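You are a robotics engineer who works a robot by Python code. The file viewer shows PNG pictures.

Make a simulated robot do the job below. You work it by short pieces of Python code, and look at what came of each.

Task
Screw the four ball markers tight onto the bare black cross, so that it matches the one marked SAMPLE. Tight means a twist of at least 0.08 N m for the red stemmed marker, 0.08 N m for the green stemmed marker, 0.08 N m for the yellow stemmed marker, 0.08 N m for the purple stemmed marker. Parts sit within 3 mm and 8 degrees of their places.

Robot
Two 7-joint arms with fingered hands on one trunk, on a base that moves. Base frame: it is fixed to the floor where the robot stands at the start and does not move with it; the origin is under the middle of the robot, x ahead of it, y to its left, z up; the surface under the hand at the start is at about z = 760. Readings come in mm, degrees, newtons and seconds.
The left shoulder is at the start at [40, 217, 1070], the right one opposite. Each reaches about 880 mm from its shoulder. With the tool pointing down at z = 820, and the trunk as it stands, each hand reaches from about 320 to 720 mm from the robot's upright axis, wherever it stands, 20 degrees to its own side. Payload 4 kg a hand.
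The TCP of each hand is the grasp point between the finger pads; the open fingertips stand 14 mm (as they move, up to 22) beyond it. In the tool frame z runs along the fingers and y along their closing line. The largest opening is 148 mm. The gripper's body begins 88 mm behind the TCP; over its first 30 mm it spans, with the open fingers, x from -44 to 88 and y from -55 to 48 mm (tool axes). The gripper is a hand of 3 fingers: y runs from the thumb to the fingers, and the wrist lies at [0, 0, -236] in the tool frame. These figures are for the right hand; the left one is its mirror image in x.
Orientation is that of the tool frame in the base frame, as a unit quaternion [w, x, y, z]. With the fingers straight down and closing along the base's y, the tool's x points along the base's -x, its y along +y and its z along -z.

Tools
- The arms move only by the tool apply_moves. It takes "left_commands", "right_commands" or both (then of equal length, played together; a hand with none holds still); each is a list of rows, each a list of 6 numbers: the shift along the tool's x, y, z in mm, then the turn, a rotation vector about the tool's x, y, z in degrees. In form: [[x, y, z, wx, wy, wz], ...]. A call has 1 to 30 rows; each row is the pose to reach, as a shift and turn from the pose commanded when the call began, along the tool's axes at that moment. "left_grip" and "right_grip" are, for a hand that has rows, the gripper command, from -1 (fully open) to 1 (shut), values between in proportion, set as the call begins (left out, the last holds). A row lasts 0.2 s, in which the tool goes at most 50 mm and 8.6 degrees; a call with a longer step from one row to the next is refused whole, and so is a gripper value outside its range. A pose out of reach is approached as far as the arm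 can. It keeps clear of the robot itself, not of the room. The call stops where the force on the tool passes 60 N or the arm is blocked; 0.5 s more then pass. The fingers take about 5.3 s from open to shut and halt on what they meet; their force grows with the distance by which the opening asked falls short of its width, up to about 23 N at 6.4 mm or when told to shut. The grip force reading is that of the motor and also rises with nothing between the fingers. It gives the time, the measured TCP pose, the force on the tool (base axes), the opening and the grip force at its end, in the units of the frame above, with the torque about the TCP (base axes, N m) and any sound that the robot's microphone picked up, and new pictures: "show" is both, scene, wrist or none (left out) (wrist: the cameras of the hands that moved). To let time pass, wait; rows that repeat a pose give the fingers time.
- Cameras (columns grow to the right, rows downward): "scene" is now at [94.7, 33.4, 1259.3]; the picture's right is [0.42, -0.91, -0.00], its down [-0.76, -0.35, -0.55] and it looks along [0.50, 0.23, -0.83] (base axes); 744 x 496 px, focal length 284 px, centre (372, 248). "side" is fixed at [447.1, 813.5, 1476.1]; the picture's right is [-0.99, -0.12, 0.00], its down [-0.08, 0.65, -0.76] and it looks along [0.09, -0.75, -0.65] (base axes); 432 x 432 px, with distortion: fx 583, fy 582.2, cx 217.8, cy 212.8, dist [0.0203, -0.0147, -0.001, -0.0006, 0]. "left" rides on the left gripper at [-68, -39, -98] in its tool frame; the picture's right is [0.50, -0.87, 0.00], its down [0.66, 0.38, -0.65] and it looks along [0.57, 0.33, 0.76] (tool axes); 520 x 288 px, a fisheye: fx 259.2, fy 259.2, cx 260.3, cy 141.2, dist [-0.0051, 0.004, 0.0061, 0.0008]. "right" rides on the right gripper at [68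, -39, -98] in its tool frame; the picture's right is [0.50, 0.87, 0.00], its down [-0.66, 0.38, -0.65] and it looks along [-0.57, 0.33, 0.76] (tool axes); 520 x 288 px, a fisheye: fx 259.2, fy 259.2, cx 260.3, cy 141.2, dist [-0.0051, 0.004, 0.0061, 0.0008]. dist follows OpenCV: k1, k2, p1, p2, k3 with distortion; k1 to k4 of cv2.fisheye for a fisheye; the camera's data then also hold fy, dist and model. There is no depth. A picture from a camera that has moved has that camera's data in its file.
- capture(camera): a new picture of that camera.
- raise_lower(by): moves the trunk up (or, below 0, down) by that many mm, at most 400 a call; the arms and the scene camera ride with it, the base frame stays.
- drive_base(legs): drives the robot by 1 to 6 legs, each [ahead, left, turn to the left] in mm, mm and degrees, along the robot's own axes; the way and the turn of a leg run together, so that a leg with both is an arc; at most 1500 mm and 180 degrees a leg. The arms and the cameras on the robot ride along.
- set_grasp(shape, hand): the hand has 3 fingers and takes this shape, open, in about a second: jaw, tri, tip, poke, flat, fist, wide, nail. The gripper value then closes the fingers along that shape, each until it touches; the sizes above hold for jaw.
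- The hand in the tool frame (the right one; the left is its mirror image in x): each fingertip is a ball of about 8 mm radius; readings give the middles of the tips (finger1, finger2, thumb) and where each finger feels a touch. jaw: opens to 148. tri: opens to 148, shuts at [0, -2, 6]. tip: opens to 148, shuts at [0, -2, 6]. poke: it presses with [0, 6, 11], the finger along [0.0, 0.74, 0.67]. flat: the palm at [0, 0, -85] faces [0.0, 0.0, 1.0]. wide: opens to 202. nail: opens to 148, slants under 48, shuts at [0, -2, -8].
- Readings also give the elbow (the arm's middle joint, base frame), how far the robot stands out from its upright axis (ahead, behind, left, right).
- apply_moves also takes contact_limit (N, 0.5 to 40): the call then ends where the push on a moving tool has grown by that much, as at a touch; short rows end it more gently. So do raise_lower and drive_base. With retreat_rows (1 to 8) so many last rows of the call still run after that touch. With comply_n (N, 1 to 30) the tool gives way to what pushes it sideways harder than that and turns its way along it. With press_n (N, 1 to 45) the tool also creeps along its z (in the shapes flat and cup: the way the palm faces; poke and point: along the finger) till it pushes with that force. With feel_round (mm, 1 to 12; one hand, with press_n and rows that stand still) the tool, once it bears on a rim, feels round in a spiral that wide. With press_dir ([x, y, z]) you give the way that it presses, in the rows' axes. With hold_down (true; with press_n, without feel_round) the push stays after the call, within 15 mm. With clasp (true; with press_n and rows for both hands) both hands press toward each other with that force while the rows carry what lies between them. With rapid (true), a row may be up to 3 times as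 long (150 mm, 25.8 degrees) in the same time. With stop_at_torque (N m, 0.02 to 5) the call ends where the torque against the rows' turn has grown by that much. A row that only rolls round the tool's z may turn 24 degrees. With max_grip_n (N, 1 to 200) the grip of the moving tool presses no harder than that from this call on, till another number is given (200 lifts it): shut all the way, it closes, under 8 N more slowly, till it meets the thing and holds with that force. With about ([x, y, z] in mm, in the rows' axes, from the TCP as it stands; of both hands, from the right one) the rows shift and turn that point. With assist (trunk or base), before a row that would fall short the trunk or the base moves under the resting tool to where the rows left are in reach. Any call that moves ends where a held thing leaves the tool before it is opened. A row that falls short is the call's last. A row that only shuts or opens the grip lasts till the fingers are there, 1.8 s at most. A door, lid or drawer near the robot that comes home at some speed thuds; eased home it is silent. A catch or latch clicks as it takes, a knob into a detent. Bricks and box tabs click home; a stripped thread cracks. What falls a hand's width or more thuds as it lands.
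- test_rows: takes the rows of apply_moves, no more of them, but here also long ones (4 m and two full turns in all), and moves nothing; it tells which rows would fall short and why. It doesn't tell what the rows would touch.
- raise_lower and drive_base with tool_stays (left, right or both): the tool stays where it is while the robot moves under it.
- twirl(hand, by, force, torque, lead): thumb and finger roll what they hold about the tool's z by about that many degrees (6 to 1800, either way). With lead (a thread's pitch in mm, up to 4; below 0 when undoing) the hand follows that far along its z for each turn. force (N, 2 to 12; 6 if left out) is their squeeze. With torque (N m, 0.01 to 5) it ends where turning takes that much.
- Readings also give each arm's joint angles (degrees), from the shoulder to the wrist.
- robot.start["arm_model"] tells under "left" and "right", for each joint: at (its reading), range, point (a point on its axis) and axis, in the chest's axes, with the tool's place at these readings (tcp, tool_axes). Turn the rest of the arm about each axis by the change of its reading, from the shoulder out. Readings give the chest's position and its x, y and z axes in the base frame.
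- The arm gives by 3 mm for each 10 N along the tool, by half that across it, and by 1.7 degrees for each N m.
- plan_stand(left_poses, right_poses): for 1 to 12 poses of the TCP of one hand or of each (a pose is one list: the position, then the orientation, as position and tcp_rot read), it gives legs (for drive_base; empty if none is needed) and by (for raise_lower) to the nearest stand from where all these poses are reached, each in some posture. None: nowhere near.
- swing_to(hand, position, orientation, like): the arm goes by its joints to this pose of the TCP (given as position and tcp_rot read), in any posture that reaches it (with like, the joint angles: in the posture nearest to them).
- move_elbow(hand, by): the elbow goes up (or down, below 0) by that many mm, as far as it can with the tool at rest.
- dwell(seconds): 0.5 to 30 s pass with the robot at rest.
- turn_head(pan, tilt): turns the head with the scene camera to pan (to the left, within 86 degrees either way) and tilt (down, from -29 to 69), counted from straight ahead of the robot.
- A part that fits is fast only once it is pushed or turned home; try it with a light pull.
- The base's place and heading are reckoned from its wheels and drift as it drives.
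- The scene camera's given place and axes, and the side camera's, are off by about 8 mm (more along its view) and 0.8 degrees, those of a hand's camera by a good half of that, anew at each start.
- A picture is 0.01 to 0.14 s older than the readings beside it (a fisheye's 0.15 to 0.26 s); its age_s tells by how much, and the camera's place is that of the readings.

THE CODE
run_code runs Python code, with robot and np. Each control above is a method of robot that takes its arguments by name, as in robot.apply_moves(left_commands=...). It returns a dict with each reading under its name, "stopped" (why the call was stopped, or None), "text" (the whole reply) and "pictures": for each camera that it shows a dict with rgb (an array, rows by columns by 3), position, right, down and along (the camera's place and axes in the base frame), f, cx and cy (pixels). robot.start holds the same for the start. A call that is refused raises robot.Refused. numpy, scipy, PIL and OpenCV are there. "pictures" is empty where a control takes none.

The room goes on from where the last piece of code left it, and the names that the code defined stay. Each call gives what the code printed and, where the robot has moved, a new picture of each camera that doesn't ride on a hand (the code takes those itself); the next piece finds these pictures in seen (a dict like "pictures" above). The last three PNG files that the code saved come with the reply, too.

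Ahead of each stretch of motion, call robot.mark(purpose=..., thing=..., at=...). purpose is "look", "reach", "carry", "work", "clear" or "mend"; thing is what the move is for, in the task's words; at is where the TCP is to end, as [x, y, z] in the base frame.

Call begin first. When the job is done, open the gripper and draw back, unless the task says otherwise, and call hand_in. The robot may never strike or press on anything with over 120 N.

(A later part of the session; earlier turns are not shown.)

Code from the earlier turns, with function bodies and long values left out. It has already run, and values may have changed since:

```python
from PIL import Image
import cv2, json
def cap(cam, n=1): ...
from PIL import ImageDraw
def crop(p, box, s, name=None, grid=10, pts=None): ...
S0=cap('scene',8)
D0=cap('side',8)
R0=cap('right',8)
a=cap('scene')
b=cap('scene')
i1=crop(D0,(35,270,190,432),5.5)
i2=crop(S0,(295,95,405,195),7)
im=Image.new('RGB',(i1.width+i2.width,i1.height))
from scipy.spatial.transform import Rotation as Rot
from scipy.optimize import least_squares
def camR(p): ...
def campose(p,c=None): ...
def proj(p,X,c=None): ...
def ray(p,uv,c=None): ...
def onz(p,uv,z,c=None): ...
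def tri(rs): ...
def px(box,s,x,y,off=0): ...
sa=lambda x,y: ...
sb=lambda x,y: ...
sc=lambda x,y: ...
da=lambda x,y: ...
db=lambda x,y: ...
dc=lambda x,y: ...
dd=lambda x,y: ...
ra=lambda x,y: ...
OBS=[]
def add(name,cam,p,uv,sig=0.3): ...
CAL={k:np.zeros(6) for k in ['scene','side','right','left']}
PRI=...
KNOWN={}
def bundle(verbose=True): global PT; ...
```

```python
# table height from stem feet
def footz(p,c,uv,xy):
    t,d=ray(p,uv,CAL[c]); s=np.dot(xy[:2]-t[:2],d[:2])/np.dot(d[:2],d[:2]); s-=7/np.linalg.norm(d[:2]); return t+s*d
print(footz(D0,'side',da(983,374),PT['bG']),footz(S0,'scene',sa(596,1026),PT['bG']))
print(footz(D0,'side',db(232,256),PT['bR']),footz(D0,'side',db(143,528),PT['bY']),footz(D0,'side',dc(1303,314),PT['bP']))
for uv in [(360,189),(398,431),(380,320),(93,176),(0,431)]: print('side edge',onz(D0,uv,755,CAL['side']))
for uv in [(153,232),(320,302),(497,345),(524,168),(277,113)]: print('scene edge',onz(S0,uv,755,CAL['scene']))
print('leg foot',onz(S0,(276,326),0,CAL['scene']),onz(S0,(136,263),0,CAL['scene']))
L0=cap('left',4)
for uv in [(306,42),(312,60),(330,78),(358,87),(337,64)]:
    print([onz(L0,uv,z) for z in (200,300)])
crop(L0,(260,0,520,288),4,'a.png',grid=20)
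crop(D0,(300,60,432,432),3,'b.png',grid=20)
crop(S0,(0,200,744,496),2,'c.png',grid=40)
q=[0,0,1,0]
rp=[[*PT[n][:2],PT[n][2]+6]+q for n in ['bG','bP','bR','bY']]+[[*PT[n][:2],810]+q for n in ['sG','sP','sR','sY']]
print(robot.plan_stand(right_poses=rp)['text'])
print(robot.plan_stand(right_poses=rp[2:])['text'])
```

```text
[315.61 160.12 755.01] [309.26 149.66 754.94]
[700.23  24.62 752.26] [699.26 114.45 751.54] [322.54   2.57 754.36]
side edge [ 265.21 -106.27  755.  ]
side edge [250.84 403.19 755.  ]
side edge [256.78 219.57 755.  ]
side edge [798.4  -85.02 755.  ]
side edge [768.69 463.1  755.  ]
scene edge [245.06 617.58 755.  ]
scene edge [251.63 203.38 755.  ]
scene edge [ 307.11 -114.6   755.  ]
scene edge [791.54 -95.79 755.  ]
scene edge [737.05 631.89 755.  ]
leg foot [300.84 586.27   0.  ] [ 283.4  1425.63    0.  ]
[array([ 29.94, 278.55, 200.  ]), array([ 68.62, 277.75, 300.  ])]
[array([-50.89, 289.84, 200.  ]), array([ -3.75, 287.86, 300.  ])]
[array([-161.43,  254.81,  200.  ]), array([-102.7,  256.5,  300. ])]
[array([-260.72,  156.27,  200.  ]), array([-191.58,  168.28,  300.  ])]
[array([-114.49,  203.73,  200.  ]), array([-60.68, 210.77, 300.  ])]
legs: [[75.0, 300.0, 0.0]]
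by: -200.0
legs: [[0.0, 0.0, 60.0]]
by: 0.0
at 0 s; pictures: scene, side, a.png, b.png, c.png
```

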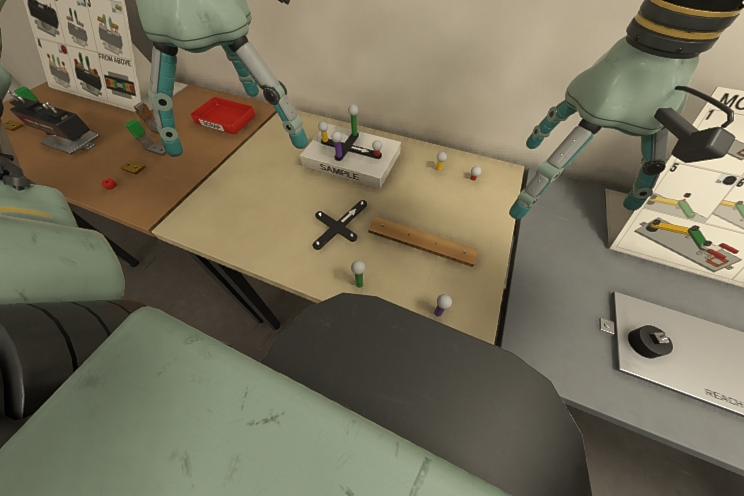

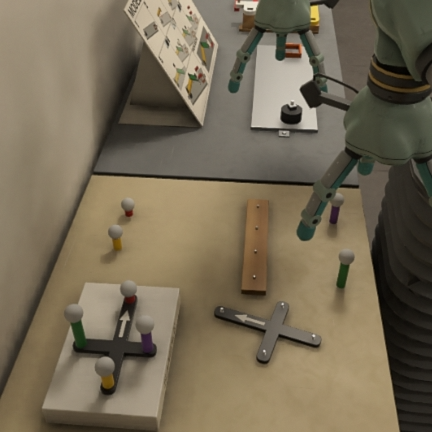

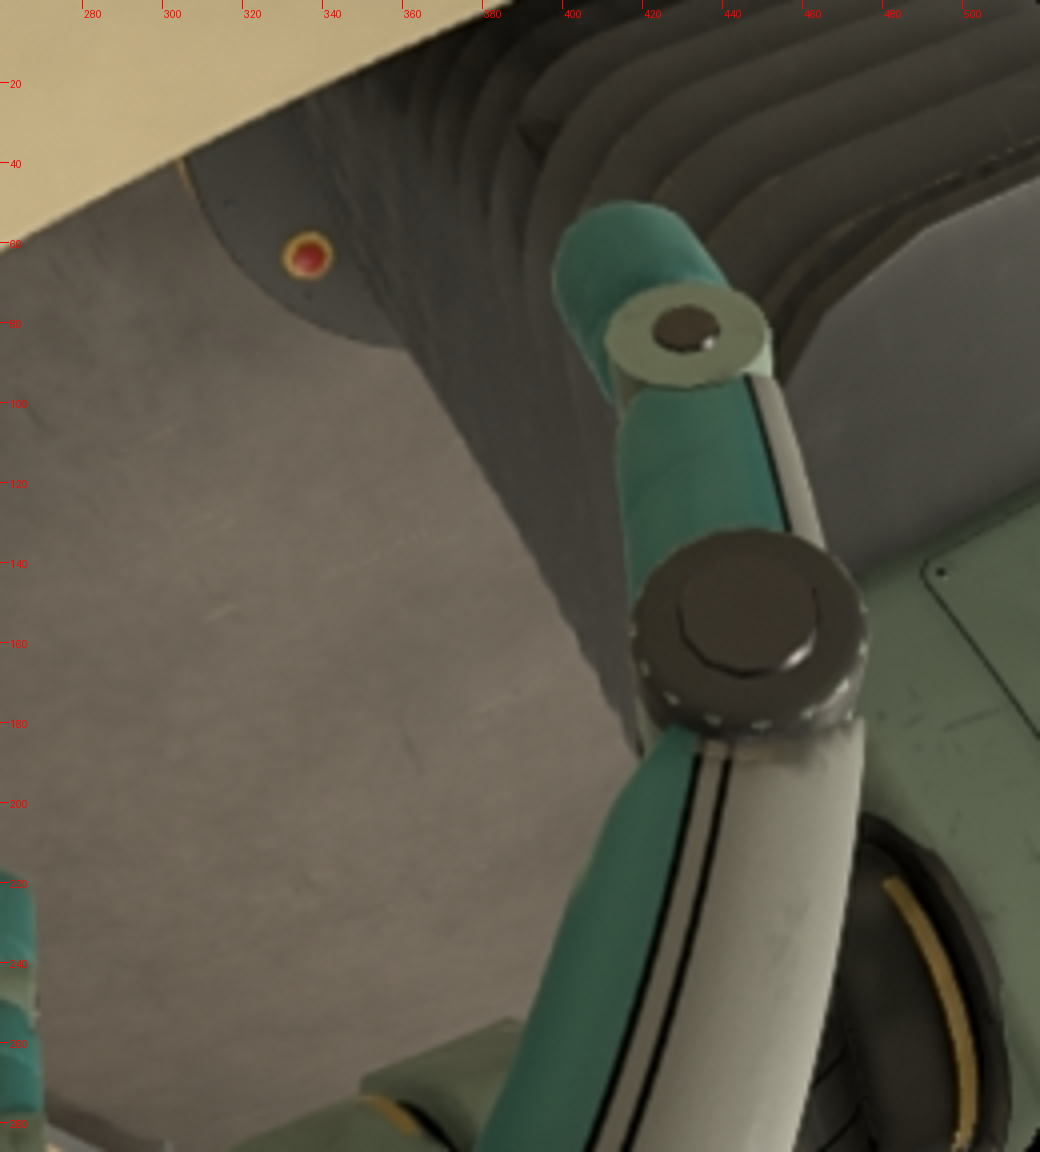

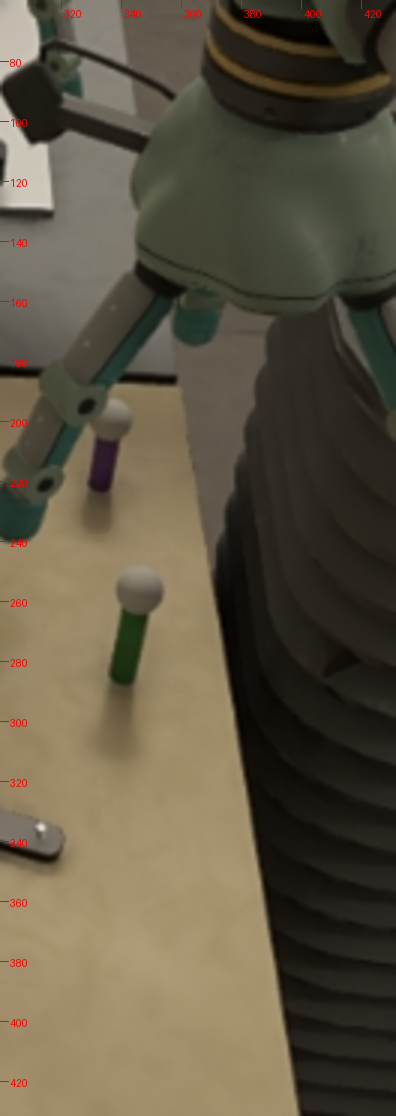

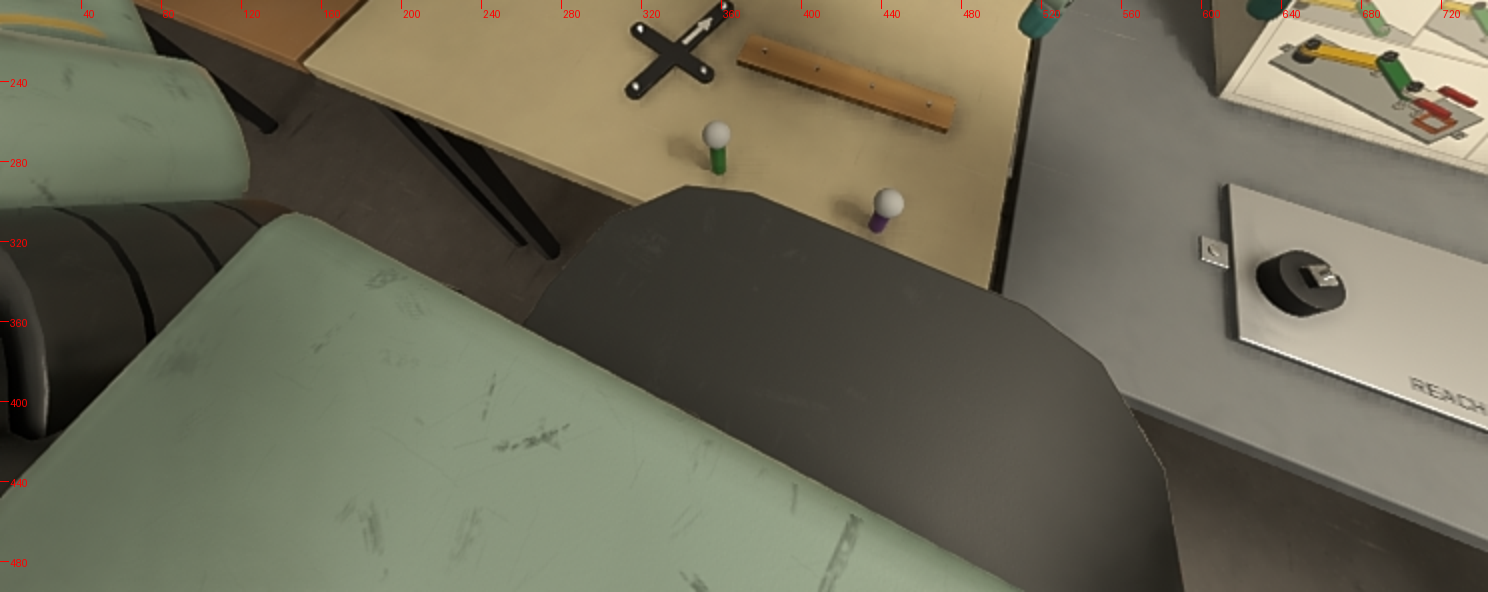

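```python
outline=[(262,362),(284,326),(308,306),(343,293),(376,296),(513,353),(550,381),(582,434),(591,495)]
for z in (850,900,950):
    print(z,[np.round(onz(S0,uv,z,CAL['scene'])[:2]).tolist() for uv in outline])
    print('   L',[np.round(onz(L0,uv,z)[:2]).tolist() for uv in [(456,96),(465,78),(492,57),(519,44)]])
for uv in [(388,165),(381,200),(375,235),(371,255)]:
    t,d=ray(D0,uv,CAL['side']); print(uv,[np.round(t+d*(y-t[1])/d[1]).tolist() for y in (-70,0,70)])
AM=robot.start['arm_model']
def fk(h,q,full=False):
    m=AM[h]; Rm=np.eye(3); t=np.zeros(3); pts=[]
    for i in range(7):
        a=np.array(m['axis'][i]); a/=np.linalg.norm(a); p=np.array(m['point'][i])
        pts.append(Rm@p+t)
        Ri=Rot.from_rotvec(a*np.radians(q[i]-m['at'][i])).as_matrix()
        t=t+Rm@(p-Ri@p); Rm=Rm@Ri
    T=Rm@np.array(m['tcp'])+t; A=Rm@np.array(m['tool_axes']).T
    return (T,A,np.array(pts)) if full else (T,A)
for h in ('left','right'):
    T,A,pts=fk(h,robot.start[h+'_joint angles'],True)
    C=np.array(robot.start['chest axes']).T
    print(h,C@T+robot.start['chest position'],(C@A).T, np.linalg.norm(pts[3]-pts[1]),np.linalg.norm(pts[5]-pts[3]))
    for e in (2,10,20,40,60,120,144):
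        q=list(robot.start[h+'_joint angles']); q[3]=e; pts=fk(h,q,True)[2]; print(e,round(np.linalg.norm(pts[5]-pts[1])),end='; ')
    print()
```

```text
850 [[116.0, 199.0], [169.0, 200.0], [210.0, 184.0], [250.0, 146.0], [266.0, 97.0], [266.0, -109.0], [249.0, -159.0], [204.0, -199.0], [148.0, -210.0]]
   L [[94.0, 73.0], [122.0, 52.0], [139.0, -12.0], [140.0, -82.0]]
900 [[114.0, 178.0], [161.0, 179.0], [196.0, 165.0], [232.0, 131.0], [246.0, 89.0], [245.0, -92.0], [231.0, -135.0], [191.0, -171.0], [142.0, -180.0]]
   L [[144.0, 105.0], [168.0, 88.0], [182.0, 35.0], [182.0, -24.0]]
950 [[112.0, 158.0], [152.0, 158.0], [183.0, 146.0], [213.0, 117.0], [225.0, 81.0], [225.0, -75.0], [212.0, -112.0], [178.0, -142.0], [136.0, -151.0]]
   L [[194.0, 138.0], [213.0, 124.0], [224.0, 81.0], [225.0, 34.0]]
(388, 165) [[232.0, -70.0, 843.0], [249.0, 0.0, 893.0], [265.0, 70.0, 943.0]]
(381, 200) [[229.0, -70.0, 760.0], [246.0, -0.0, 817.0], [263.0, 70.0, 873.0]]
(375, 235) [[224.0, -70.0, 669.0], [241.0, 0.0, 732.0], [259.0, 70.0, 796.0]]
(371, 255) [[222.0, -70.0, 612.0], [240.0, 0.0, 680.0], [257.0, 70.0, 748.0]]
left [ 326.14  307.62 1058.97] [[-1. -0. -0.]
 [-0.  1. -0.]
 [ 0. -0. -1.]] 366.48477371684345 279.3941653868426
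2 644; 10 646; 20 644; 40 626; 60 589; 120 381; 144 269; 
right [ 440.38  -80.42 1013.89] [[-1.  0. -0.]
 [ 0.  1.  0.]
 [ 0.  0. -1.]] 366.5029360868042 279.4652572324511
2 644; 10 646; 20 644; 40 626; 60 589; 120 381; 144 269;
at 0 s; pictures: none, as the robot has not moved
```

```python
robot.mark(purpose='reach',thing='bare black cross',at=[377,272,775])
r=robot.set_grasp(shape='poke',hand='left')
robot.mark(purpose='reach',thing='purple stemmed marker',at=[322,-4,815])
r=robot.set_grasp(shape='tip',hand='right')
print(r['text'])
S1=cap('scene',3); D1=cap('side',3); L1=cap('left',3); R1=cap('right',3)
crop(S1,(100,0,340,180),4.5,'a.png',grid=20)
crop(D1,(270,0,432,260),4,'b.png',grid=20)
Image.fromarray(np.vstack([L1['rgb'],R1['rgb']]).astype(np.uint8)).resize((1040,1152),Image.BICUBIC).save('c.png')
```

```text
time_s: 2.5
left_position: [330.9, 309.4, 1056.4]
left_tcp_rot: [0.0, 0.0, 1.0, -0.001]
left_wrist_force: [-0.2, 0.1, 0.3]
left_ft_torque: [0.03, 0.0, -0.02]
left_finger_gap: 0.0
left_grip_force: 0.1
left_shape: poke
left_fingertips: [[-15.9, 9.0, -32.3], [16.9, 8.4, -32.7], [-0.5, -0.1, 6.1]]
left_joint angles: [118.3, 62.5, -77.4, 121.2, -118.9, 150.1, -84.6]
left_elbow: [207.9, 525.0, 1171.3]
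right_position: [446.8, -79.4, 1010.4]
right_tcp_rot: [-0.001, 0.002, 1.0, 0.0]
right_wrist_force: [-0.7, 0.0, -0.3]
right_ft_torque: [-0.01, -0.01, 0.0]
right_finger_gap: 147.5
right_grip_force: 0.0
right_shape: tip
right_fingertips: [[71.0, 40.9, 6.2], [-70.8, 40.3, 5.5], [-0.2, -82.6, 6.0]]
right_joint angles: [108.3, 24.6, -81.8, 101.1, -115.5, 127.2, 124.8]
right_elbow: [367.1, -341.2, 1184.1]
trunk travel left (down, up): [-240.0, 266.0]
robot x, y, heading: [0.3, -0.6, -0.2]
stands out: [528.0, 276.0, 599.0, 403.0]
chest position: [3.3, 1.2, 1069.3]
chest axes: [[1.0, 0.0, -0.004], [0.0, 1.0, -0.0011], [0.004, 0.0011, 1.0]]
head pan, tilt: [24.7, 56.2]
at 2 s; pictures: scene, side, a.png, b.png, c.png
```

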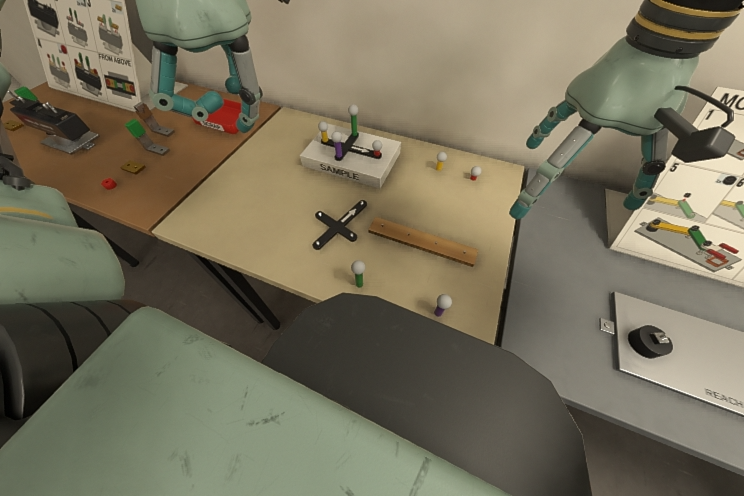

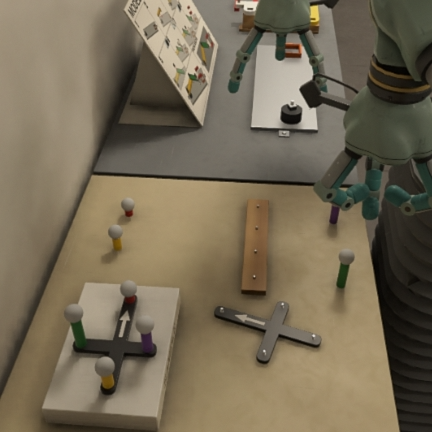

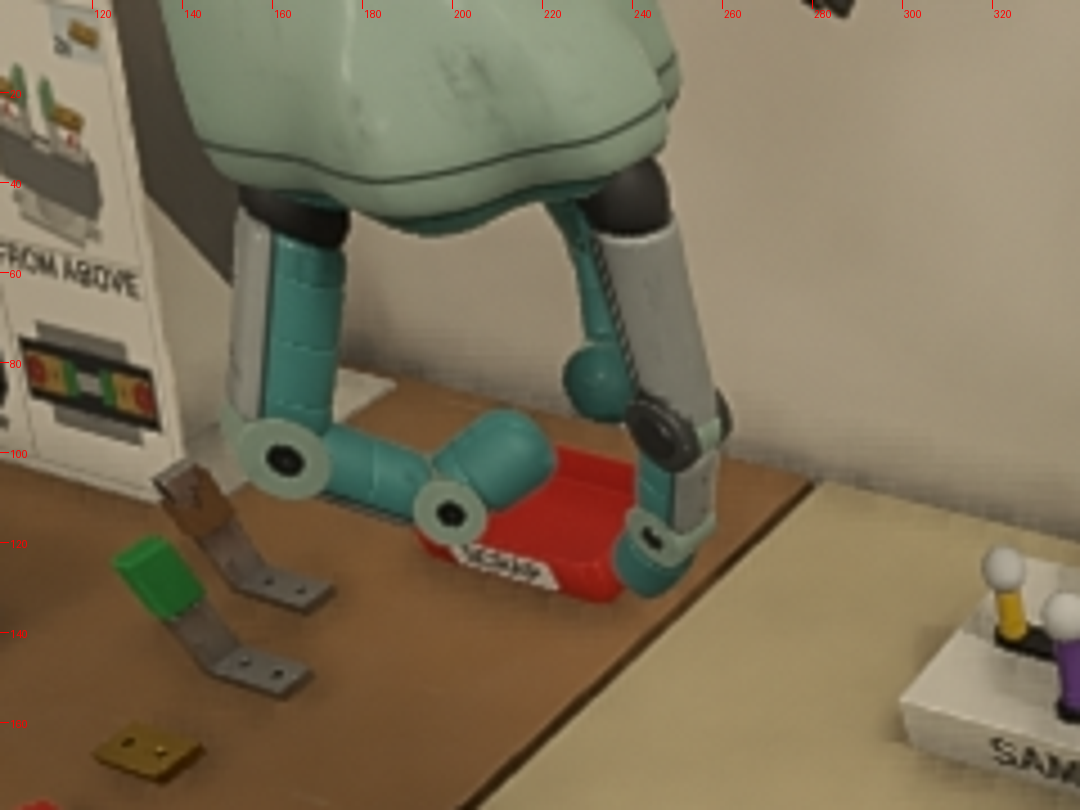

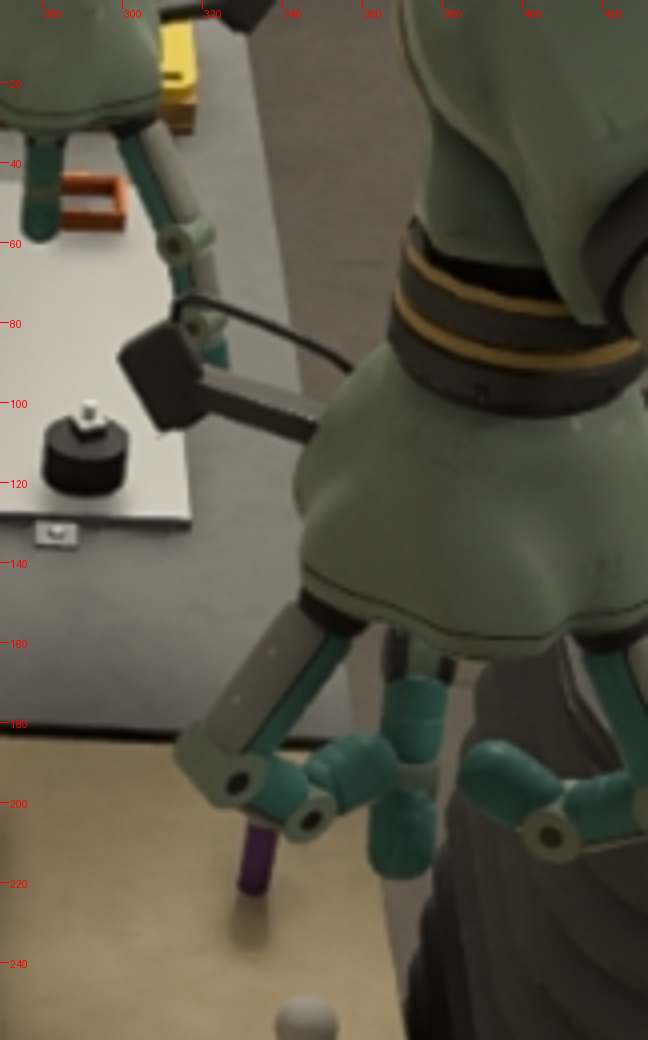

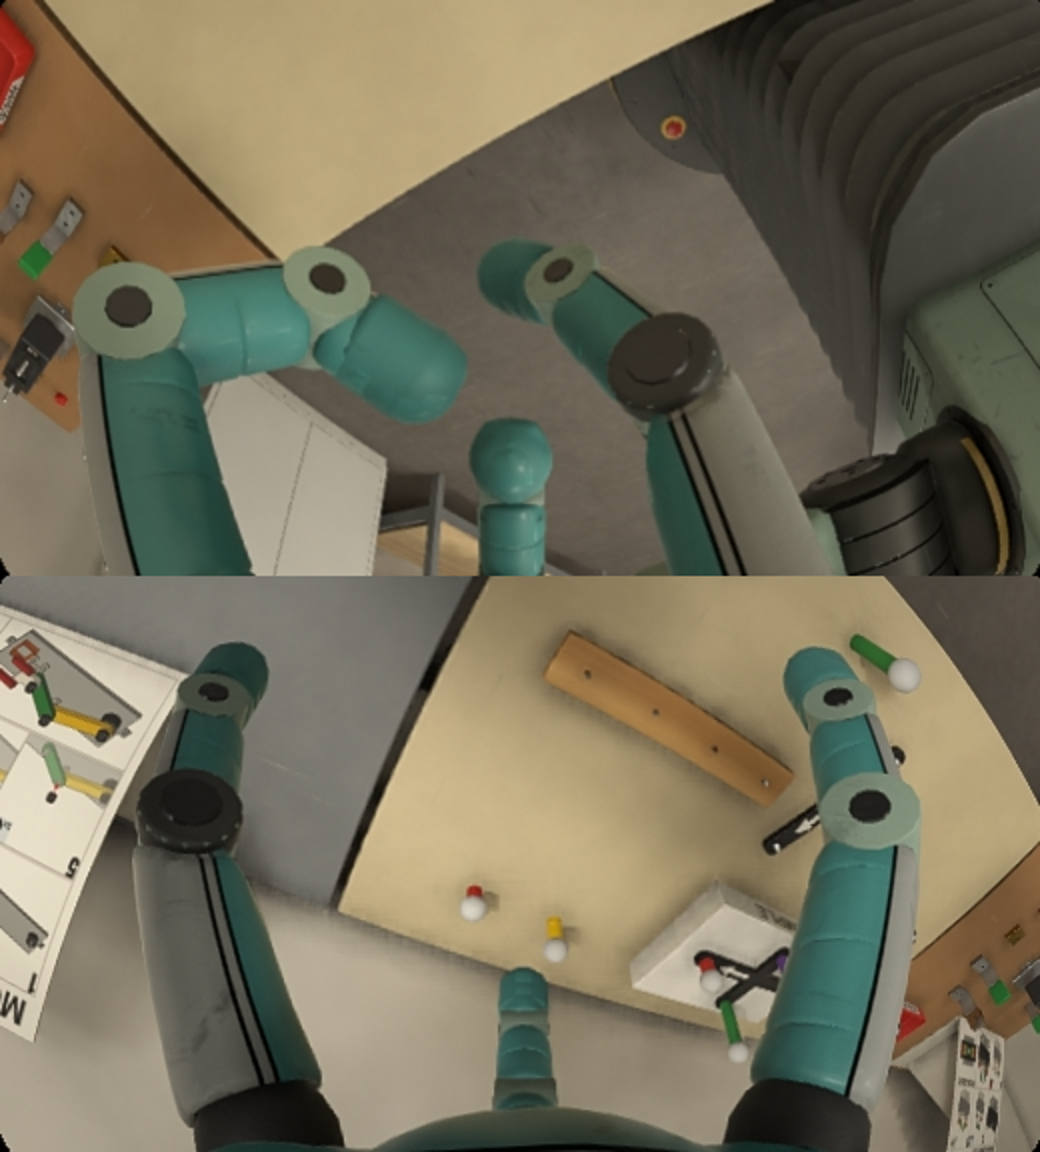

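```python
ST=r
def q2R(q): return Rot.from_quat([q[1],q[2],q[3],q[0]]).as_matrix()
def R2q(Rm): x=Rot.from_matrix(Rm).as_quat(); return [x[3],x[0],x[1],x[2]]
def pose(h,st=None):
    st=st or ST; return np.array(st[h+'_position'],float), q2R(st[h+'_tcp_rot'])
def inplane(h,p,uv,ang,off):
    T,A=pose(h); t,d=ray(p,uv); t=A.T@(t-T); d=A.T@d
    e=np.array([np.cos(np.radians(ang)),np.sin(np.radians(ang)),0]); n=np.array([-e[1],e[0],0]); n*=np.sign(n@t)
    X=t+d*(off-n@t)/(n@d); return np.round([X@e,X[2]],1)
print('L f1',[inplane('left',L1,(u/2,v/2),150,8) for u,v in [(128,305),(327,279)]],inplane('left',L1,(415/2,368/2),150,0))
print('L th',[inplane('left',L1,(u/2,v/2),270,8) for u,v in [(658,356),(558,270)]],inplane('left',L1,(513/2,275/2),270,0))
print('R th',[inplane('right',R1,(u/2,(v-576)/2),270,8) for u,v in [(190,803),(213,692)]])
print('R f1',[inplane('right',R1,(u/2,(v-576)/2),30,8) for u,v in [(870,805),(838,696)]])
for h,p in (('left',L1),('right',R1)):
    T,A=pose(h); print(h,A.T@(p['position']-T))
```

```text
L f1 [array([ 65.8, -58. ]), array([ 40.9, -38.3])] [ 21.6 -42.3]
L th [array([ 27.5, -48.3]), array([ 12.4, -19. ])] [-2.8 -3.3]
R th [array([ 65.6, -40.2]), array([78.5, -8. ])]
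R f1 [array([ 68.7, -42.7]), array([ 80. , -11.3])]
left [-68.3  -38.4  -97.82]
right [  69.14  -39.48 -100.06]
at 2 s; pictures: none, as the robot has not moved
```

```python
def Rz(a): return Rot.from_euler('z',a,degrees=True).as_matrix()
DOWN=np.diag([-1.,1,-1])
def down(yaw): return Rz(yaw)@DOWN      # thumb at azimuth yaw-90
def tilt(A,az,ang):                      # lean the wrist toward azimuth az
    ax=np.array([-np.sin(np.radians(az)),np.cos(np.radians(az)),0]); return Rot.from_rotvec(ax*np.radians(ang)).as_matrix()@A
def ik(h,T,A,q0,stand):
    x,y,th,dz=stand; C=Rz(th); o=np.array([x,y,1069+dz])+C@np.array([3+5,1,-3])
    Tl=C.T@(np.array(T)-o); Al=C.T@A
    rg=np.array(AM[h]['range']); mid=rg.mean(1); hw=(rg[:,1]-rg[:,0])/2
    def f(q):
        t,a=fk(h,q); return np.r_[t-Tl,300*Rot.from_matrix(a@Al.T).as_rotvec(),0.5*((q-mid)/hw)**5,0.002*(q-q0)]
    s=least_squares(f,np.clip(q0,rg[:,0]+1,rg[:,1]-1),bounds=(rg[:,0],rg[:,1]),max_nfev=60)
    pts=fk(h,s.x,True)[2]@C.T+o
    return s.x,np.linalg.norm(s.fun[:6]),np.min(hw-np.abs(s.x-mid)),pts
qR0=np.array(ST['right_joint angles']); qL0=np.array(ST['left_joint angles'])
H={'R':25,'Y':39,'P':53,'G':67}
import time
t0=time.time()
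for stand in [(0,140,20,0),(0,140,20,80),(0,180,15,60),(0,200,12,60),(0,240,12,100),(0,100,25,50)]:
    print(stand)
    out=[]
    for n in 'PGRY':
        q,e,m,pts=ik('right',PT['b'+n]+[0,0,6],down(stand[2]+40),qR0,stand); out.append(f"b{n} e{e:.0f} m{m:.0f} el{q[3]:.0f}")
    for n in 'PGRY':
        q,e,m,pts=ik('right',PT['s'+n]+[0,0,H[n]],down(stand[2]+40),qR0,stand); out.append(f"s{n} e{e:.0f} m{m:.0f}")
    print('  ',' | '.join(out)); out=[]
    for az in (135,150,165):
        q,e,m,pts=ik('left',[377,268,775],tilt(down(az-90),az,42),qL0,stand); out.append(f"A{az} e{e:.0f} m{m:.0f} {np.round(q)}")
    print('  ','\n   '.join(out))
print(time.time()-t0)
```

```text
(0, 140, 20, 0)
   bP e44 m0 el144 | bG e0 m3 el141 | bR e0 m47 el59 | bY e0 m46 el51 | sP e0 m27 | sG e0 m35 | sR e0 m46 | sY e0 m29
   A135 e0 m10 [  71.   37.  -94.  133. -154.   64.   23.]
   A150 e20 m0 [  74.   33.  -96.  136. -164.   76.   39.]
   A165 e43 m0 [ 100.   16. -121.  135. -164.   76.   81.]
(0, 140, 20, 80)
   bP e29 m0 el144 | bG e0 m6 el138 | bR e0 m48 el53 | bY e0 m44 el46 | sP e0 m30 | sG e0 m34 | sR e0 m42 | sY e0 m32
   A135 e0 m4 [  45.   36.  -77.  125. -160.   67.    3.]
   A150 e36 m0 [  52.   36.  -84.  125. -164.   69.   21.]
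   A165 e70 m0 [  88.   18. -122.  125. -164.   69.   73.]
(0, 180, 15, 60)
   bP e25 m0 el144 | bG e0 m3 el141 | bR e0 m46 el48 | bY e0 m40 el42 | sP e0 m27 | sG e0 m35 | sR e0 m43 | sY e0 m28
   A135 e10 m0 [  50.   36.  -81.  130. -164.   72.   12.]
   A150 e52 m0 [  68.   33.  -97.  129. -164.   71.   39.]
   A165 e66 m0 [ 107.   -7. -138.  129. -164.   71.  111.]
(0, 200, 12, 60)
   bP e18 m0 el144 | bG e0 m3 el141 | bR e0 m40 el42 | bY e0 m35 el37 | sP e0 m27 | sG e0 m34 | sR e0 m43 | sY e0 m27
   A135 e20 m0 [  51.   36.  -82.  130. -164.   72.   15.]
   A150 e60 m0 [  75.   30. -105.  129. -164.   72.   49.]
   A165 e62 m0 [ 111.  -18. -143.  129. -164.   72.  127.]
(0, 240, 12, 100)
   bP e3 m0 el144 | bG e0 m1 el143 | bR e0 m33 el35 | bY e0 m33 el35 | sP e0 m25 | sG e0 m40 | sR e0 m40 | sY e0 m24
   A135 e36 m0 [  50.   30.  -85.  122. -164.   67.   16.]
   A150 e72 m0 [  83.   14. -119.  121. -164.   66.   67.]
   A165 e57 m0 [ 104.  -23. -144.  121. -164.   73.  126.]
(0, 100, 25, 50)
   bP e42 m0 el144 | bG e0 m6 el138 | bR e0 m48 el61 | bY e0 m47 el52 | sP e0 m30 | sG e0 m35 | sR e0 m44 | sY e0 m34
   A135 e0 m16 [  55.   37.  -82.  124. -148.   62.    0.]
   A150 e11 m0 [  56.   36.  -85.  128. -164.   71.   20.]
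   A165 e49 m0 [  79.   29. -107.  127. -164.   70.   53.]
3.452354907989502
at 2 s; pictures: none, as the robot has not moved
```

```python
def seg(a,b,ra,rb,step=6):
    a=np.array(a,float); b=np.array(b,float); n=max(2,int(np.linalg.norm(b-a)/step)+1); s=np.linspace(0,1,n)[:,None]
    return np.c_[a+(b-a)*s, ra+(rb-ra)*s]
def finger(az,pts):
    e=np.array([np.cos(np.radians(az)),np.sin(np.radians(az)),0]); P=[e*r+[0,0,z] for r,z in pts]; rr=[13,10,9,8]
    return np.vstack([seg(P[i],P[i+1],rr[i],rr[i+1]) for i in range(3)]+[seg(P[0],e*25+[0,0,-135],17,22)])
def hand_model(h,shape,gap=45):
    o=[]
    for az in (270,30,150):
        if shape=='poke': pts=[(35,-97),(33,-39),(16,-10),(0,6)] if az==270 else [(35,-97),(66,-48),(39,-28),(18,-32)]
        else: r=gap/2+8; pts=[(35,-97),(33+r*.48,-39),(16+r*.78,-10),(r,6)]
        o.append(finger(az,pts))
    s=1 if h=='right' else -1
    o+=[seg([0,0,-120],[0,0,-190],38,36),np.array([[0,0,-236,55]]),seg([s*72,-41,-106],[s*75,-43,-112],22,22),seg([s*70,-40,-120],[s*25,-15,-140],14,14)]
    return np.vstack(o)
def place(M,T,A): return np.c_[M[:,:3]@A.T+T,M[:,3]]
def clr(M,N): return (np.linalg.norm(M[:,None,:3]-N[None,:,:3],axis=2)-M[:,None,3]-N[None,:,3]).min()
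ML=hand_model('left','poke'); MR=hand_model('right','tip',45)
ZC=761
def marker(xy,n,z0=ZC): return np.vstack([seg([*xy[:2],z0+5],[*xy[:2],z0+H[n]],7,7),[[*xy[:2],z0+H[n],12.5]]])
uR=(PT['sR']-PT['sY']); uR[2]=0; uR/=np.linalg.norm(uR); cen=(PT['sG']+PT['sP'])/2; cen[2]=ZC
def holdpose(s,az,tl,roll):
    A=tilt(down(az-90+roll),az,tl); tip=cen+uR*s+[0,0,8]; return tip-A@[0,0,6],A
def rightat(n,yaw): return np.vstack([place(MR,np.r_[PT['s'+n][:2],ZC+H[n]+6+dz],down(yaw)) for dz in (0,20)])
RM={(n,y):rightat(n,y) for n in 'PGRY' for y in (45,60,75)}
res=[]
for az in (120,130,140):
  for tl in (35,42,48):
    for roll in range(-180,180,30):
        T,A=holdpose(-44,az,tl,roll); M=place(ML,T,A)
        far=np.linalg.norm(ML[:,:3]-[0,0,6],axis=1)>25
        zc=(M[far,2]-M[far,3]).min()-ZC
        c=[clr(M,RM[n,60]) for n in 'PG']
        res.append((min(c+[zc+8]),az,tl,roll,np.round(c),round(zc)))
res.sort(key=lambda x:-x[0])
stand=(0,100,25,0)
for x in res[:14]:
    T,A=holdpose(-44,*x[1:4]); q,e,m,pts=ik('left',T,A,qL0,stand); print(x,round(e),round(m),np.round(q))
mk=np.vstack([marker(PT['s'+n],n) for n in 'PGR']+[marker(PT['S'+n],n,795) for n in 'PGRY'])
res2=[]
for s in (20,35,50):
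 for az in (30,50,70,90):
  for tl in (10,20,30):
    for roll in range(-180,180,20):
        T,A=holdpose(s,az,tl,roll); M=place(ML,T,A)
        zc=(M[far,2]-M[far,3]).min()-ZC
        c=[clr(M,RM['Y',60]),clr(M,mk)]
        res2.append((min(c+[zc+8]),s,az,tl,roll,np.round(c),round(zc)))
res2.sort(key=lambda x:-x[0])
for x in res2[:16]:
    T,A=holdpose(*x[1:5]); q,e,m,pts=ik('left',T,A,qL0,stand); print(x,round(e),round(m),np.round(q))
```

```text
(np.float64(15.478630675031695), 130, 35, 90, array([24., 19.]), 7) 0 20 [  64.   35.  -78.  124. -137.   76.   81.]
(np.float64(15.478630675031695), 140, 35, 90, array([20., 23.]), 7) 0 15 [  69.   35.  -87.  129. -147.   74.  101.]
(np.float64(15.259116519392023), 140, 48, 0, array([27., 17.]), 7) 0 11 [  53.   40.  -75.  131. -153.   65.    6.]
(np.float64(15.02091832659221), 140, 35, -150, array([20., 21.]), 7) 0 15 [  82.   34. -103.  129. -144.   61. -126.]
(np.float64(13.440517703524499), 120, 35, 90, array([27., 13.]), 7) 0 24 [  62.   35.  -75.  120. -129.   77.   63.]
(np.float64(11.758565586411919), 130, 42, -150, array([28., 15.]), 4) 0 18 [  83.   38. -106.  126. -135.   43. -136.]
(np.float64(11.758565586411919), 140, 42, -150, array([25., 27.]), 4) 0 14 [  72.   38.  -95.  130. -150.   60. -129.]
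(np.float64(9.944257351311549), 130, 35, -150, array([24., 10.]), 7) 0 20 [  88.   34. -109.  124. -131.   48. -137.]
(np.float64(9.91207364168458), 140, 42, 0, array([22., 10.]), 11) 0 14 [  72.   38.  -94.  130. -150.   60.   20.]
(np.float64(8.901550646068245), 120, 48, -150, array([34., 11.]), 1) 0 20 [  95.   35. -127.  119. -113.   13. -146.]
(np.float64(8.90155064606813), 130, 48, -150, array([31., 20.]), 1) 0 18 [  77.   42. -103.  126. -137.   38. -137.]
(np.float64(8.90155064606813), 140, 48, -150, array([29., 32.]), 1) 0 10 [  62.   41.  -86.  131. -154.   57. -134.]
(np.float64(7.883869741053104), 120, 42, 90, array([30., 20.]), 0) 0 24 [  54.   37.  -67.  120. -127.   73.   58.]
(np.float64(7.883869741053104), 130, 42, 90, array([28., 24.]), 0) 0 18 [  57.   38.  -74.  126. -137.   69.   79.]
(np.float64(12.536965808600224), 35, 30, 10, -40, array([13., 16.]), 23) 0 0 [  94.    1. -108.   75.  -98.   90. -172.]
(np.float64(11.58492707411889), 35, 50, 10, -60, array([12., 17.]), 22) 0 2 [  93.    4. -107.   79.  -98.   87. -170.]
(np.float64(11.175730927799137), 20, 30, 20, -40, array([13., 11.]), 18) 25 0 [  94.    3. -110.   77.  -90.   89. -172.]
(np.float64(10.984554071051988), 35, 30, 20, -40, array([23., 11.]), 18) 33 0 [  94.    2. -110.   75.  -90.   89. -172.]
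(np.float64(10.46888390171307), 20, 30, 10, -180, array([10., 13.]), 17) 0 28 [  85.    5.  -94.   80. -117.  104.   47.]
(np.float64(10.468883901713042), 20, 30, 10, 60, array([10., 13.]), 22) 0 28 [  86.    5.  -96.   80. -114.  102.  -72.]
(np.float64(10.462664728987164), 50, 70, 10, -80, array([18., 10.]), 21) 0 3 [  93.    4. -106.   78.  -98.   83. -169.]
(np.float64(10.31516217300151), 50, 30, 20, -60, array([11., 10.]), 18) 85 0 [  98.    3. -115.   87.  -90.   75. -172.]
(np.float64(9.51694481877482), 35, 50, 20, -180, array([10., 10.]), 13) 0 28 [  78.    5.  -83.   70. -119.  112.   53.]
(np.float64(9.516944818774816), 35, 50, 20, 60, array([10., 10.]), 18) 0 28 [  83.    5.  -92.   70. -108.  104.  -64.]
(np.float64(9.48941684582757), 20, 30, 30, -160, array([13.,  9.]), 9) 0 21 [  81.   -2.  -90.   53. -114.  124.   38.]
(np.float64(9.48941684582757), 20, 30, 30, 80, array([13.,  9.]), 10) 0 21 [  84.   -2.  -97.   53. -105.  118.  -80.]
(np.float64(9.250465664168757), 50, 50, 30, -80, array([10.,  9.]), 10) 103 0 [  92.   10. -107.   90.  -90.   73. -172.]
(np.float64(8.885175842469582), 50, 50, 30, -100, array([ 9., 10.]), 14) 144 0 [ 100.    9. -118.  102.  -90.   52. -172.]
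(np.float64(8.748415517070526), 50, 70, 20, -80, array([9., 9.]), 18) 14 0 [  91.    8. -106.   78.  -90.   79. -172.]
(np.float64(8.698492988864949), 50, 50, 10, -60, array([22.,  9.]), 22) 1 0 [  96.    0. -113.   74.  -90.   82. -172.]
at 2 s; pictures: none, as the robot has not moved
```

```python
from scipy.interpolate import PchipInterpolator
def mkrows(h,way,A1=None,n=None,v=30,w=6.0,base=None,rot_span=(0,1)):
    T0,A0=base or pose(h); A1=A0 if A1 is None else A1
    W=np.vstack([T0]+[np.array(x,float) for x in way]); s=np.r_[0,np.cumsum(np.maximum(np.linalg.norm(np.diff(W,axis=0),axis=1),1e-3))]
    rv=Rot.from_matrix(A0.T@A1).as_rotvec(degrees=True)
    if n is None: n=int(max(2,np.ceil(1.3*s[-1]/v),np.ceil(1.3*np.linalg.norm(rv)/w/(rot_span[1]-rot_span[0]))))
    n=min(n,30); u=np.arange(1,n+1)/n; u=0.5*u+0.5*(3*u**2-2*u**3)
    X=PchipInterpolator(s/s[-1],W)(u) if len(W)>2 else T0+u[:,None]*(W[1]-T0)
    ur=np.clip((u-rot_span[0])/(rot_span[1]-rot_span[0]),0,1)
    return [np.r_[A0.T@(x-T0),rv*k].round(3).tolist() for x,k in zip(X,ur)]
def brief(r,hs=('right',)):
    print('t',r['time_s'],'stopped',r['stopped'])
    for h in hs:
        T,A=pose(h,r); print(' ',h,T,'z',np.round(A[:,2]*57.3,2),'F',r[h+'_wrist_force'],'M',r[h+'_ft_torque'],'gap',r[h+'_finger_gap'],'gf',r[h+'_grip_force'],'\n   tips',r[h+'_fingertips'],'q',r[h+'_joint angles'])
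    ex={k:v for k,v in r.items() if k not in robot.start}
    if ex: print('  extra',ex)
def act(fn,hs=('right',),**k):
    global ST
    r=fn(**k); ST=r; brief(r,hs); return r
def go(h,way,A1=None,n=None,gap=None,v=30,w=6.0,rot_span=(0,1),**k):
    k[h+'_commands']=mkrows(h,way,A1,n,v,w,rot_span=rot_span)
    if gap is not None: k[h+'_grip']=1-gap/74
    return act(robot.apply_moves,(h,),**k)
stand=(-20,115,25,0)
def tostand(T,A): C=Rz(stand[2]); return C.T@(np.array(T)-[stand[0],stand[1],0]),C.T@A
rp=[tostand(PT['b'+n]+[0,0,6],down(60)) for n in 'GRY']+[tostand(PT['b'+n]+[0,0,80],down(60)) for n in 'GRY']+[tostand(PT['s'+n]+[0,0,H[n]],down(60)) for n in 'PGRY']
lp=[tostand(*holdpose(-44,138,48,0)),tostand(*holdpose(35,50,20,60))]
print(robot.plan_stand(right_poses=[[*T,*R2q(A)] for T,A in rp],left_poses=[[*T,*R2q(A)] for T,A in lp])['text'])
for T,A in rp[:3]: print(robot.test_rows(right_commands=mkrows('right',[T+[0,0,80],T],A,n=12))['text'])
T,A=lp[0]; print(robot.test_rows(left_commands=mkrows('left',[T+[0,0,60],T],A,n=12))['text'])
robot.mark(purpose='reach',thing='purple stemmed marker',at=[322,-4,813])
r=go('right',[PT['bP']+[0,0,85]],down(35),n=15,gap=56)
R2=cap('right',4); S2=cap('scene',4); D2=cap('side',4); ST2=ST
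T,A=pose('right'); print(A.T@(R2['position']-T))
crop(R2,(0,0,520,288),3,'a.png',grid=20,pts=[proj(R2,PT[n],CAL['right']) for n in PT])
```

```text
legs: [[0.0, -75.0, 0.0]]
by: 0.0
every row is in reach
right fingertips at the last pose, as now bent (base frame): [[236.0, -115.0, 823.0], [352.0, -34.0, 824.0], [365.0, -175.0, 823.0]]
every row is in reach
right fingertips at the last pose, as now bent (base frame): [[529.0, -401.0, 779.0], [645.0, -319.0, 779.0], [658.0, -460.0, 779.0]]
every row is in reach
right fingertips at the last pose, as now bent (base frame): [[567.0, -319.0, 793.0], [683.0, -237.0, 793.0], [695.0, -379.0, 793.0]]
every row is in reach
left fingertips at the last pose, as now bent (base frame): [[428.0, 10.0, 789.0], [398.0, -3.0, 789.0], [427.0, -28.0, 770.0]]
t 6.8 stopped None
  right [320.2  -5.8 894.2] z [ -0.18  -0.18 -57.3 ] F [-0.2, 0.2, 0.2] M [0.0, 0.0, 0.0] gap 55.5 gf 0.0 
   tips [[31.1, 18.4, 6.3], [-31.0, 17.7, 6.7], [0.4, -37.0, 5.7]] q [94.7, 13.3, -81.8, 126.4, -119.7, 116.4, 129.9]
  extra {"right joints allow a turn about the tool's z of": [70.0, -310.0]}
[ 68.17 -38.76 -96.87]
at 7 s; pictures: scene, side, a.png
```

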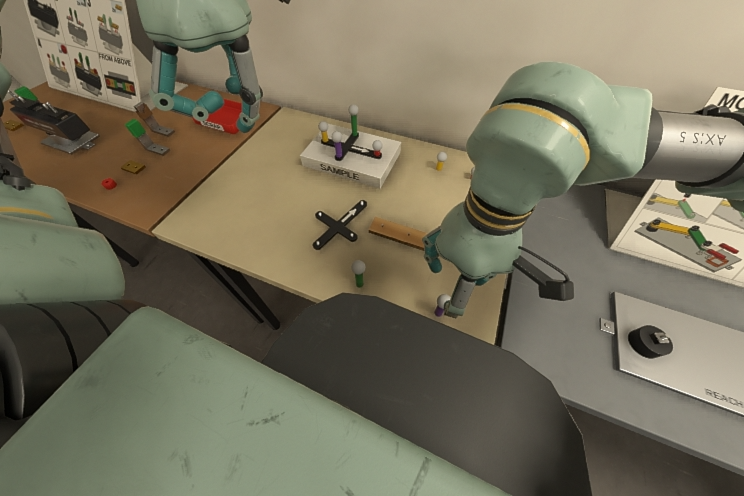

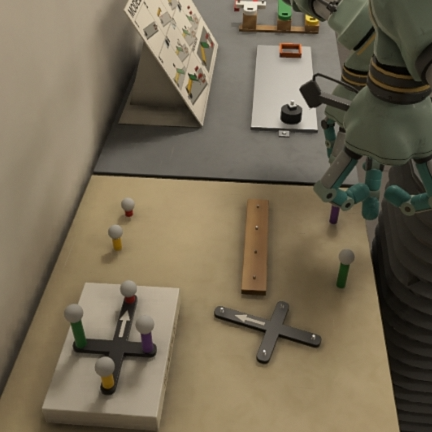

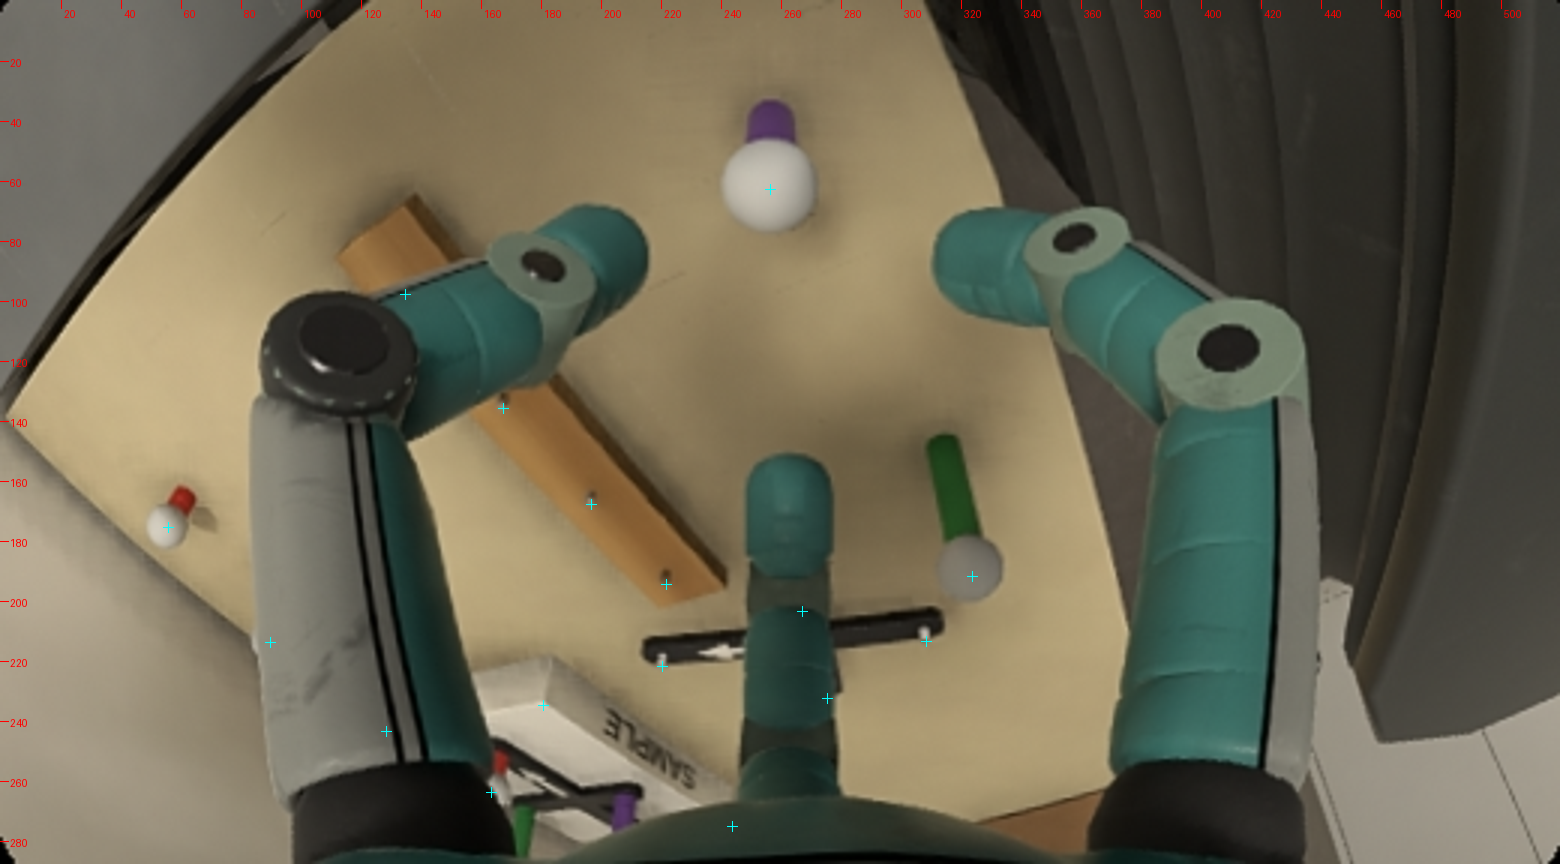

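```python
print(r['text'])
c=robot.capture(camera='right'); print(c['text'],c['taken'],{a:b for a,b in c['pictures']['right'].items() if a!='rgb'})
def fkb(h,st):
    T,A=fk(h,st[h+'_joint angles']); C=np.array(st['chest axes']).T; return C@T+st['chest position'],C@A
print(fkb('right',ST)[0])
for p,st in ((R0,robot.start),(R2,ST2)):
    T,A=pose('right',st); print(A.T@(p['position']-T), Rot.from_matrix(A.T@camR(p)).as_euler('ZXZ',degrees=True))
    T,A=fkb('right',st); print('  fk',A.T@(p['position']-T), Rot.from_matrix(A.T@camR(p)).as_euler('ZXZ',degrees=True))
T,A=pose('right')
tp=[proj(R2,T+A@np.array(x),CAL['right']) for x in ST['right_fingertips']]
crop(R2,(150,20,370,240),6,'a.png',grid=10,pts=tp)
```

```text
time_s: 6.8
left_position: [330.9, 309.4, 1056.4]
left_tcp_rot: [0.0, 0.0, 1.0, -0.001]
left_wrist_force: [-0.3, 0.8, -0.4]
left_ft_torque: [-0.02, 0.02, 0.01]
left_finger_gap: 0.0
left_grip_force: 0.0
left_shape: poke
left_fingertips: [[-15.9, 9.0, -32.3], [16.9, 8.4, -32.7], [-0.5, -0.1, 6.1]]
left_joint angles: [118.3, 62.4, -77.4, 121.2, -118.9, 150.1, -84.5]
left_elbow: [210.8, 528.8, 1167.6]
right_position: [320.2, -5.8, 894.2]
right_tcp_rot: [-0.002, -0.3, 0.954, -0.001]
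right_wrist_force: [-0.2, 0.2, 0.2]
right_ft_torque: [0.0, 0.0, 0.0]
right_finger_gap: 55.5
right_grip_force: 0.0
right_shape: tip
right_fingertips: [[31.1, 18.4, 6.3], [-31.0, 17.7, 6.7], [0.4, -37.0, 5.7]]
right_joint angles: [94.7, 13.3, -81.8, 126.4, -119.7, 116.4, 129.9]
right_elbow: [400.6, -271.6, 1106.5]
right joints allow a turn about the tool's z of: [70.0, -310.0]
trunk travel left (down, up): [-240.0, 266.0]
robot x, y, heading: [0.3, -0.6, -0.2]
stands out: [473.0, 276.0, 599.0, 339.0]
chest position: [3.1, 1.6, 1069.3]
chest axes: [[1.0, 0.0, -0.0038], [0.0, 1.0, -0.0015], [0.0038, 0.0015, 1.0]]
head pan, tilt: [24.7, 56.2]
taken  {'position': array([286.8, -76.3, 991.4]), 'right': array([-0.91,  0.42,  0.  ]), 'down': array([0.32, 0.69, 0.65]), 'along': array([ 0.27,  0.59, -0.76]), 'f': 259.2, 'cx': 260.3, 'cy': 141.2, 'fy': 259.2, 'dist': array([-0.01,  0.  ,  0.01,  0.  ]), 'model': 'fisheye', 'age_s': 0.185}
[315.37  -6.59 896.08]
[ 69.34 -39.58 -99.96] [-120.09   40.86 -179.95]
  fk [ 62.82 -38.1  -97.04] [-120.09   40.59 -179.94]
[ 68.17 -38.76 -96.87] [-120.07   40.92  179.96]
  fk [ 63.4  -40.86 -95.26] [-120.17   40.73 -179.77]
at 7 s; pictures: a.png
```

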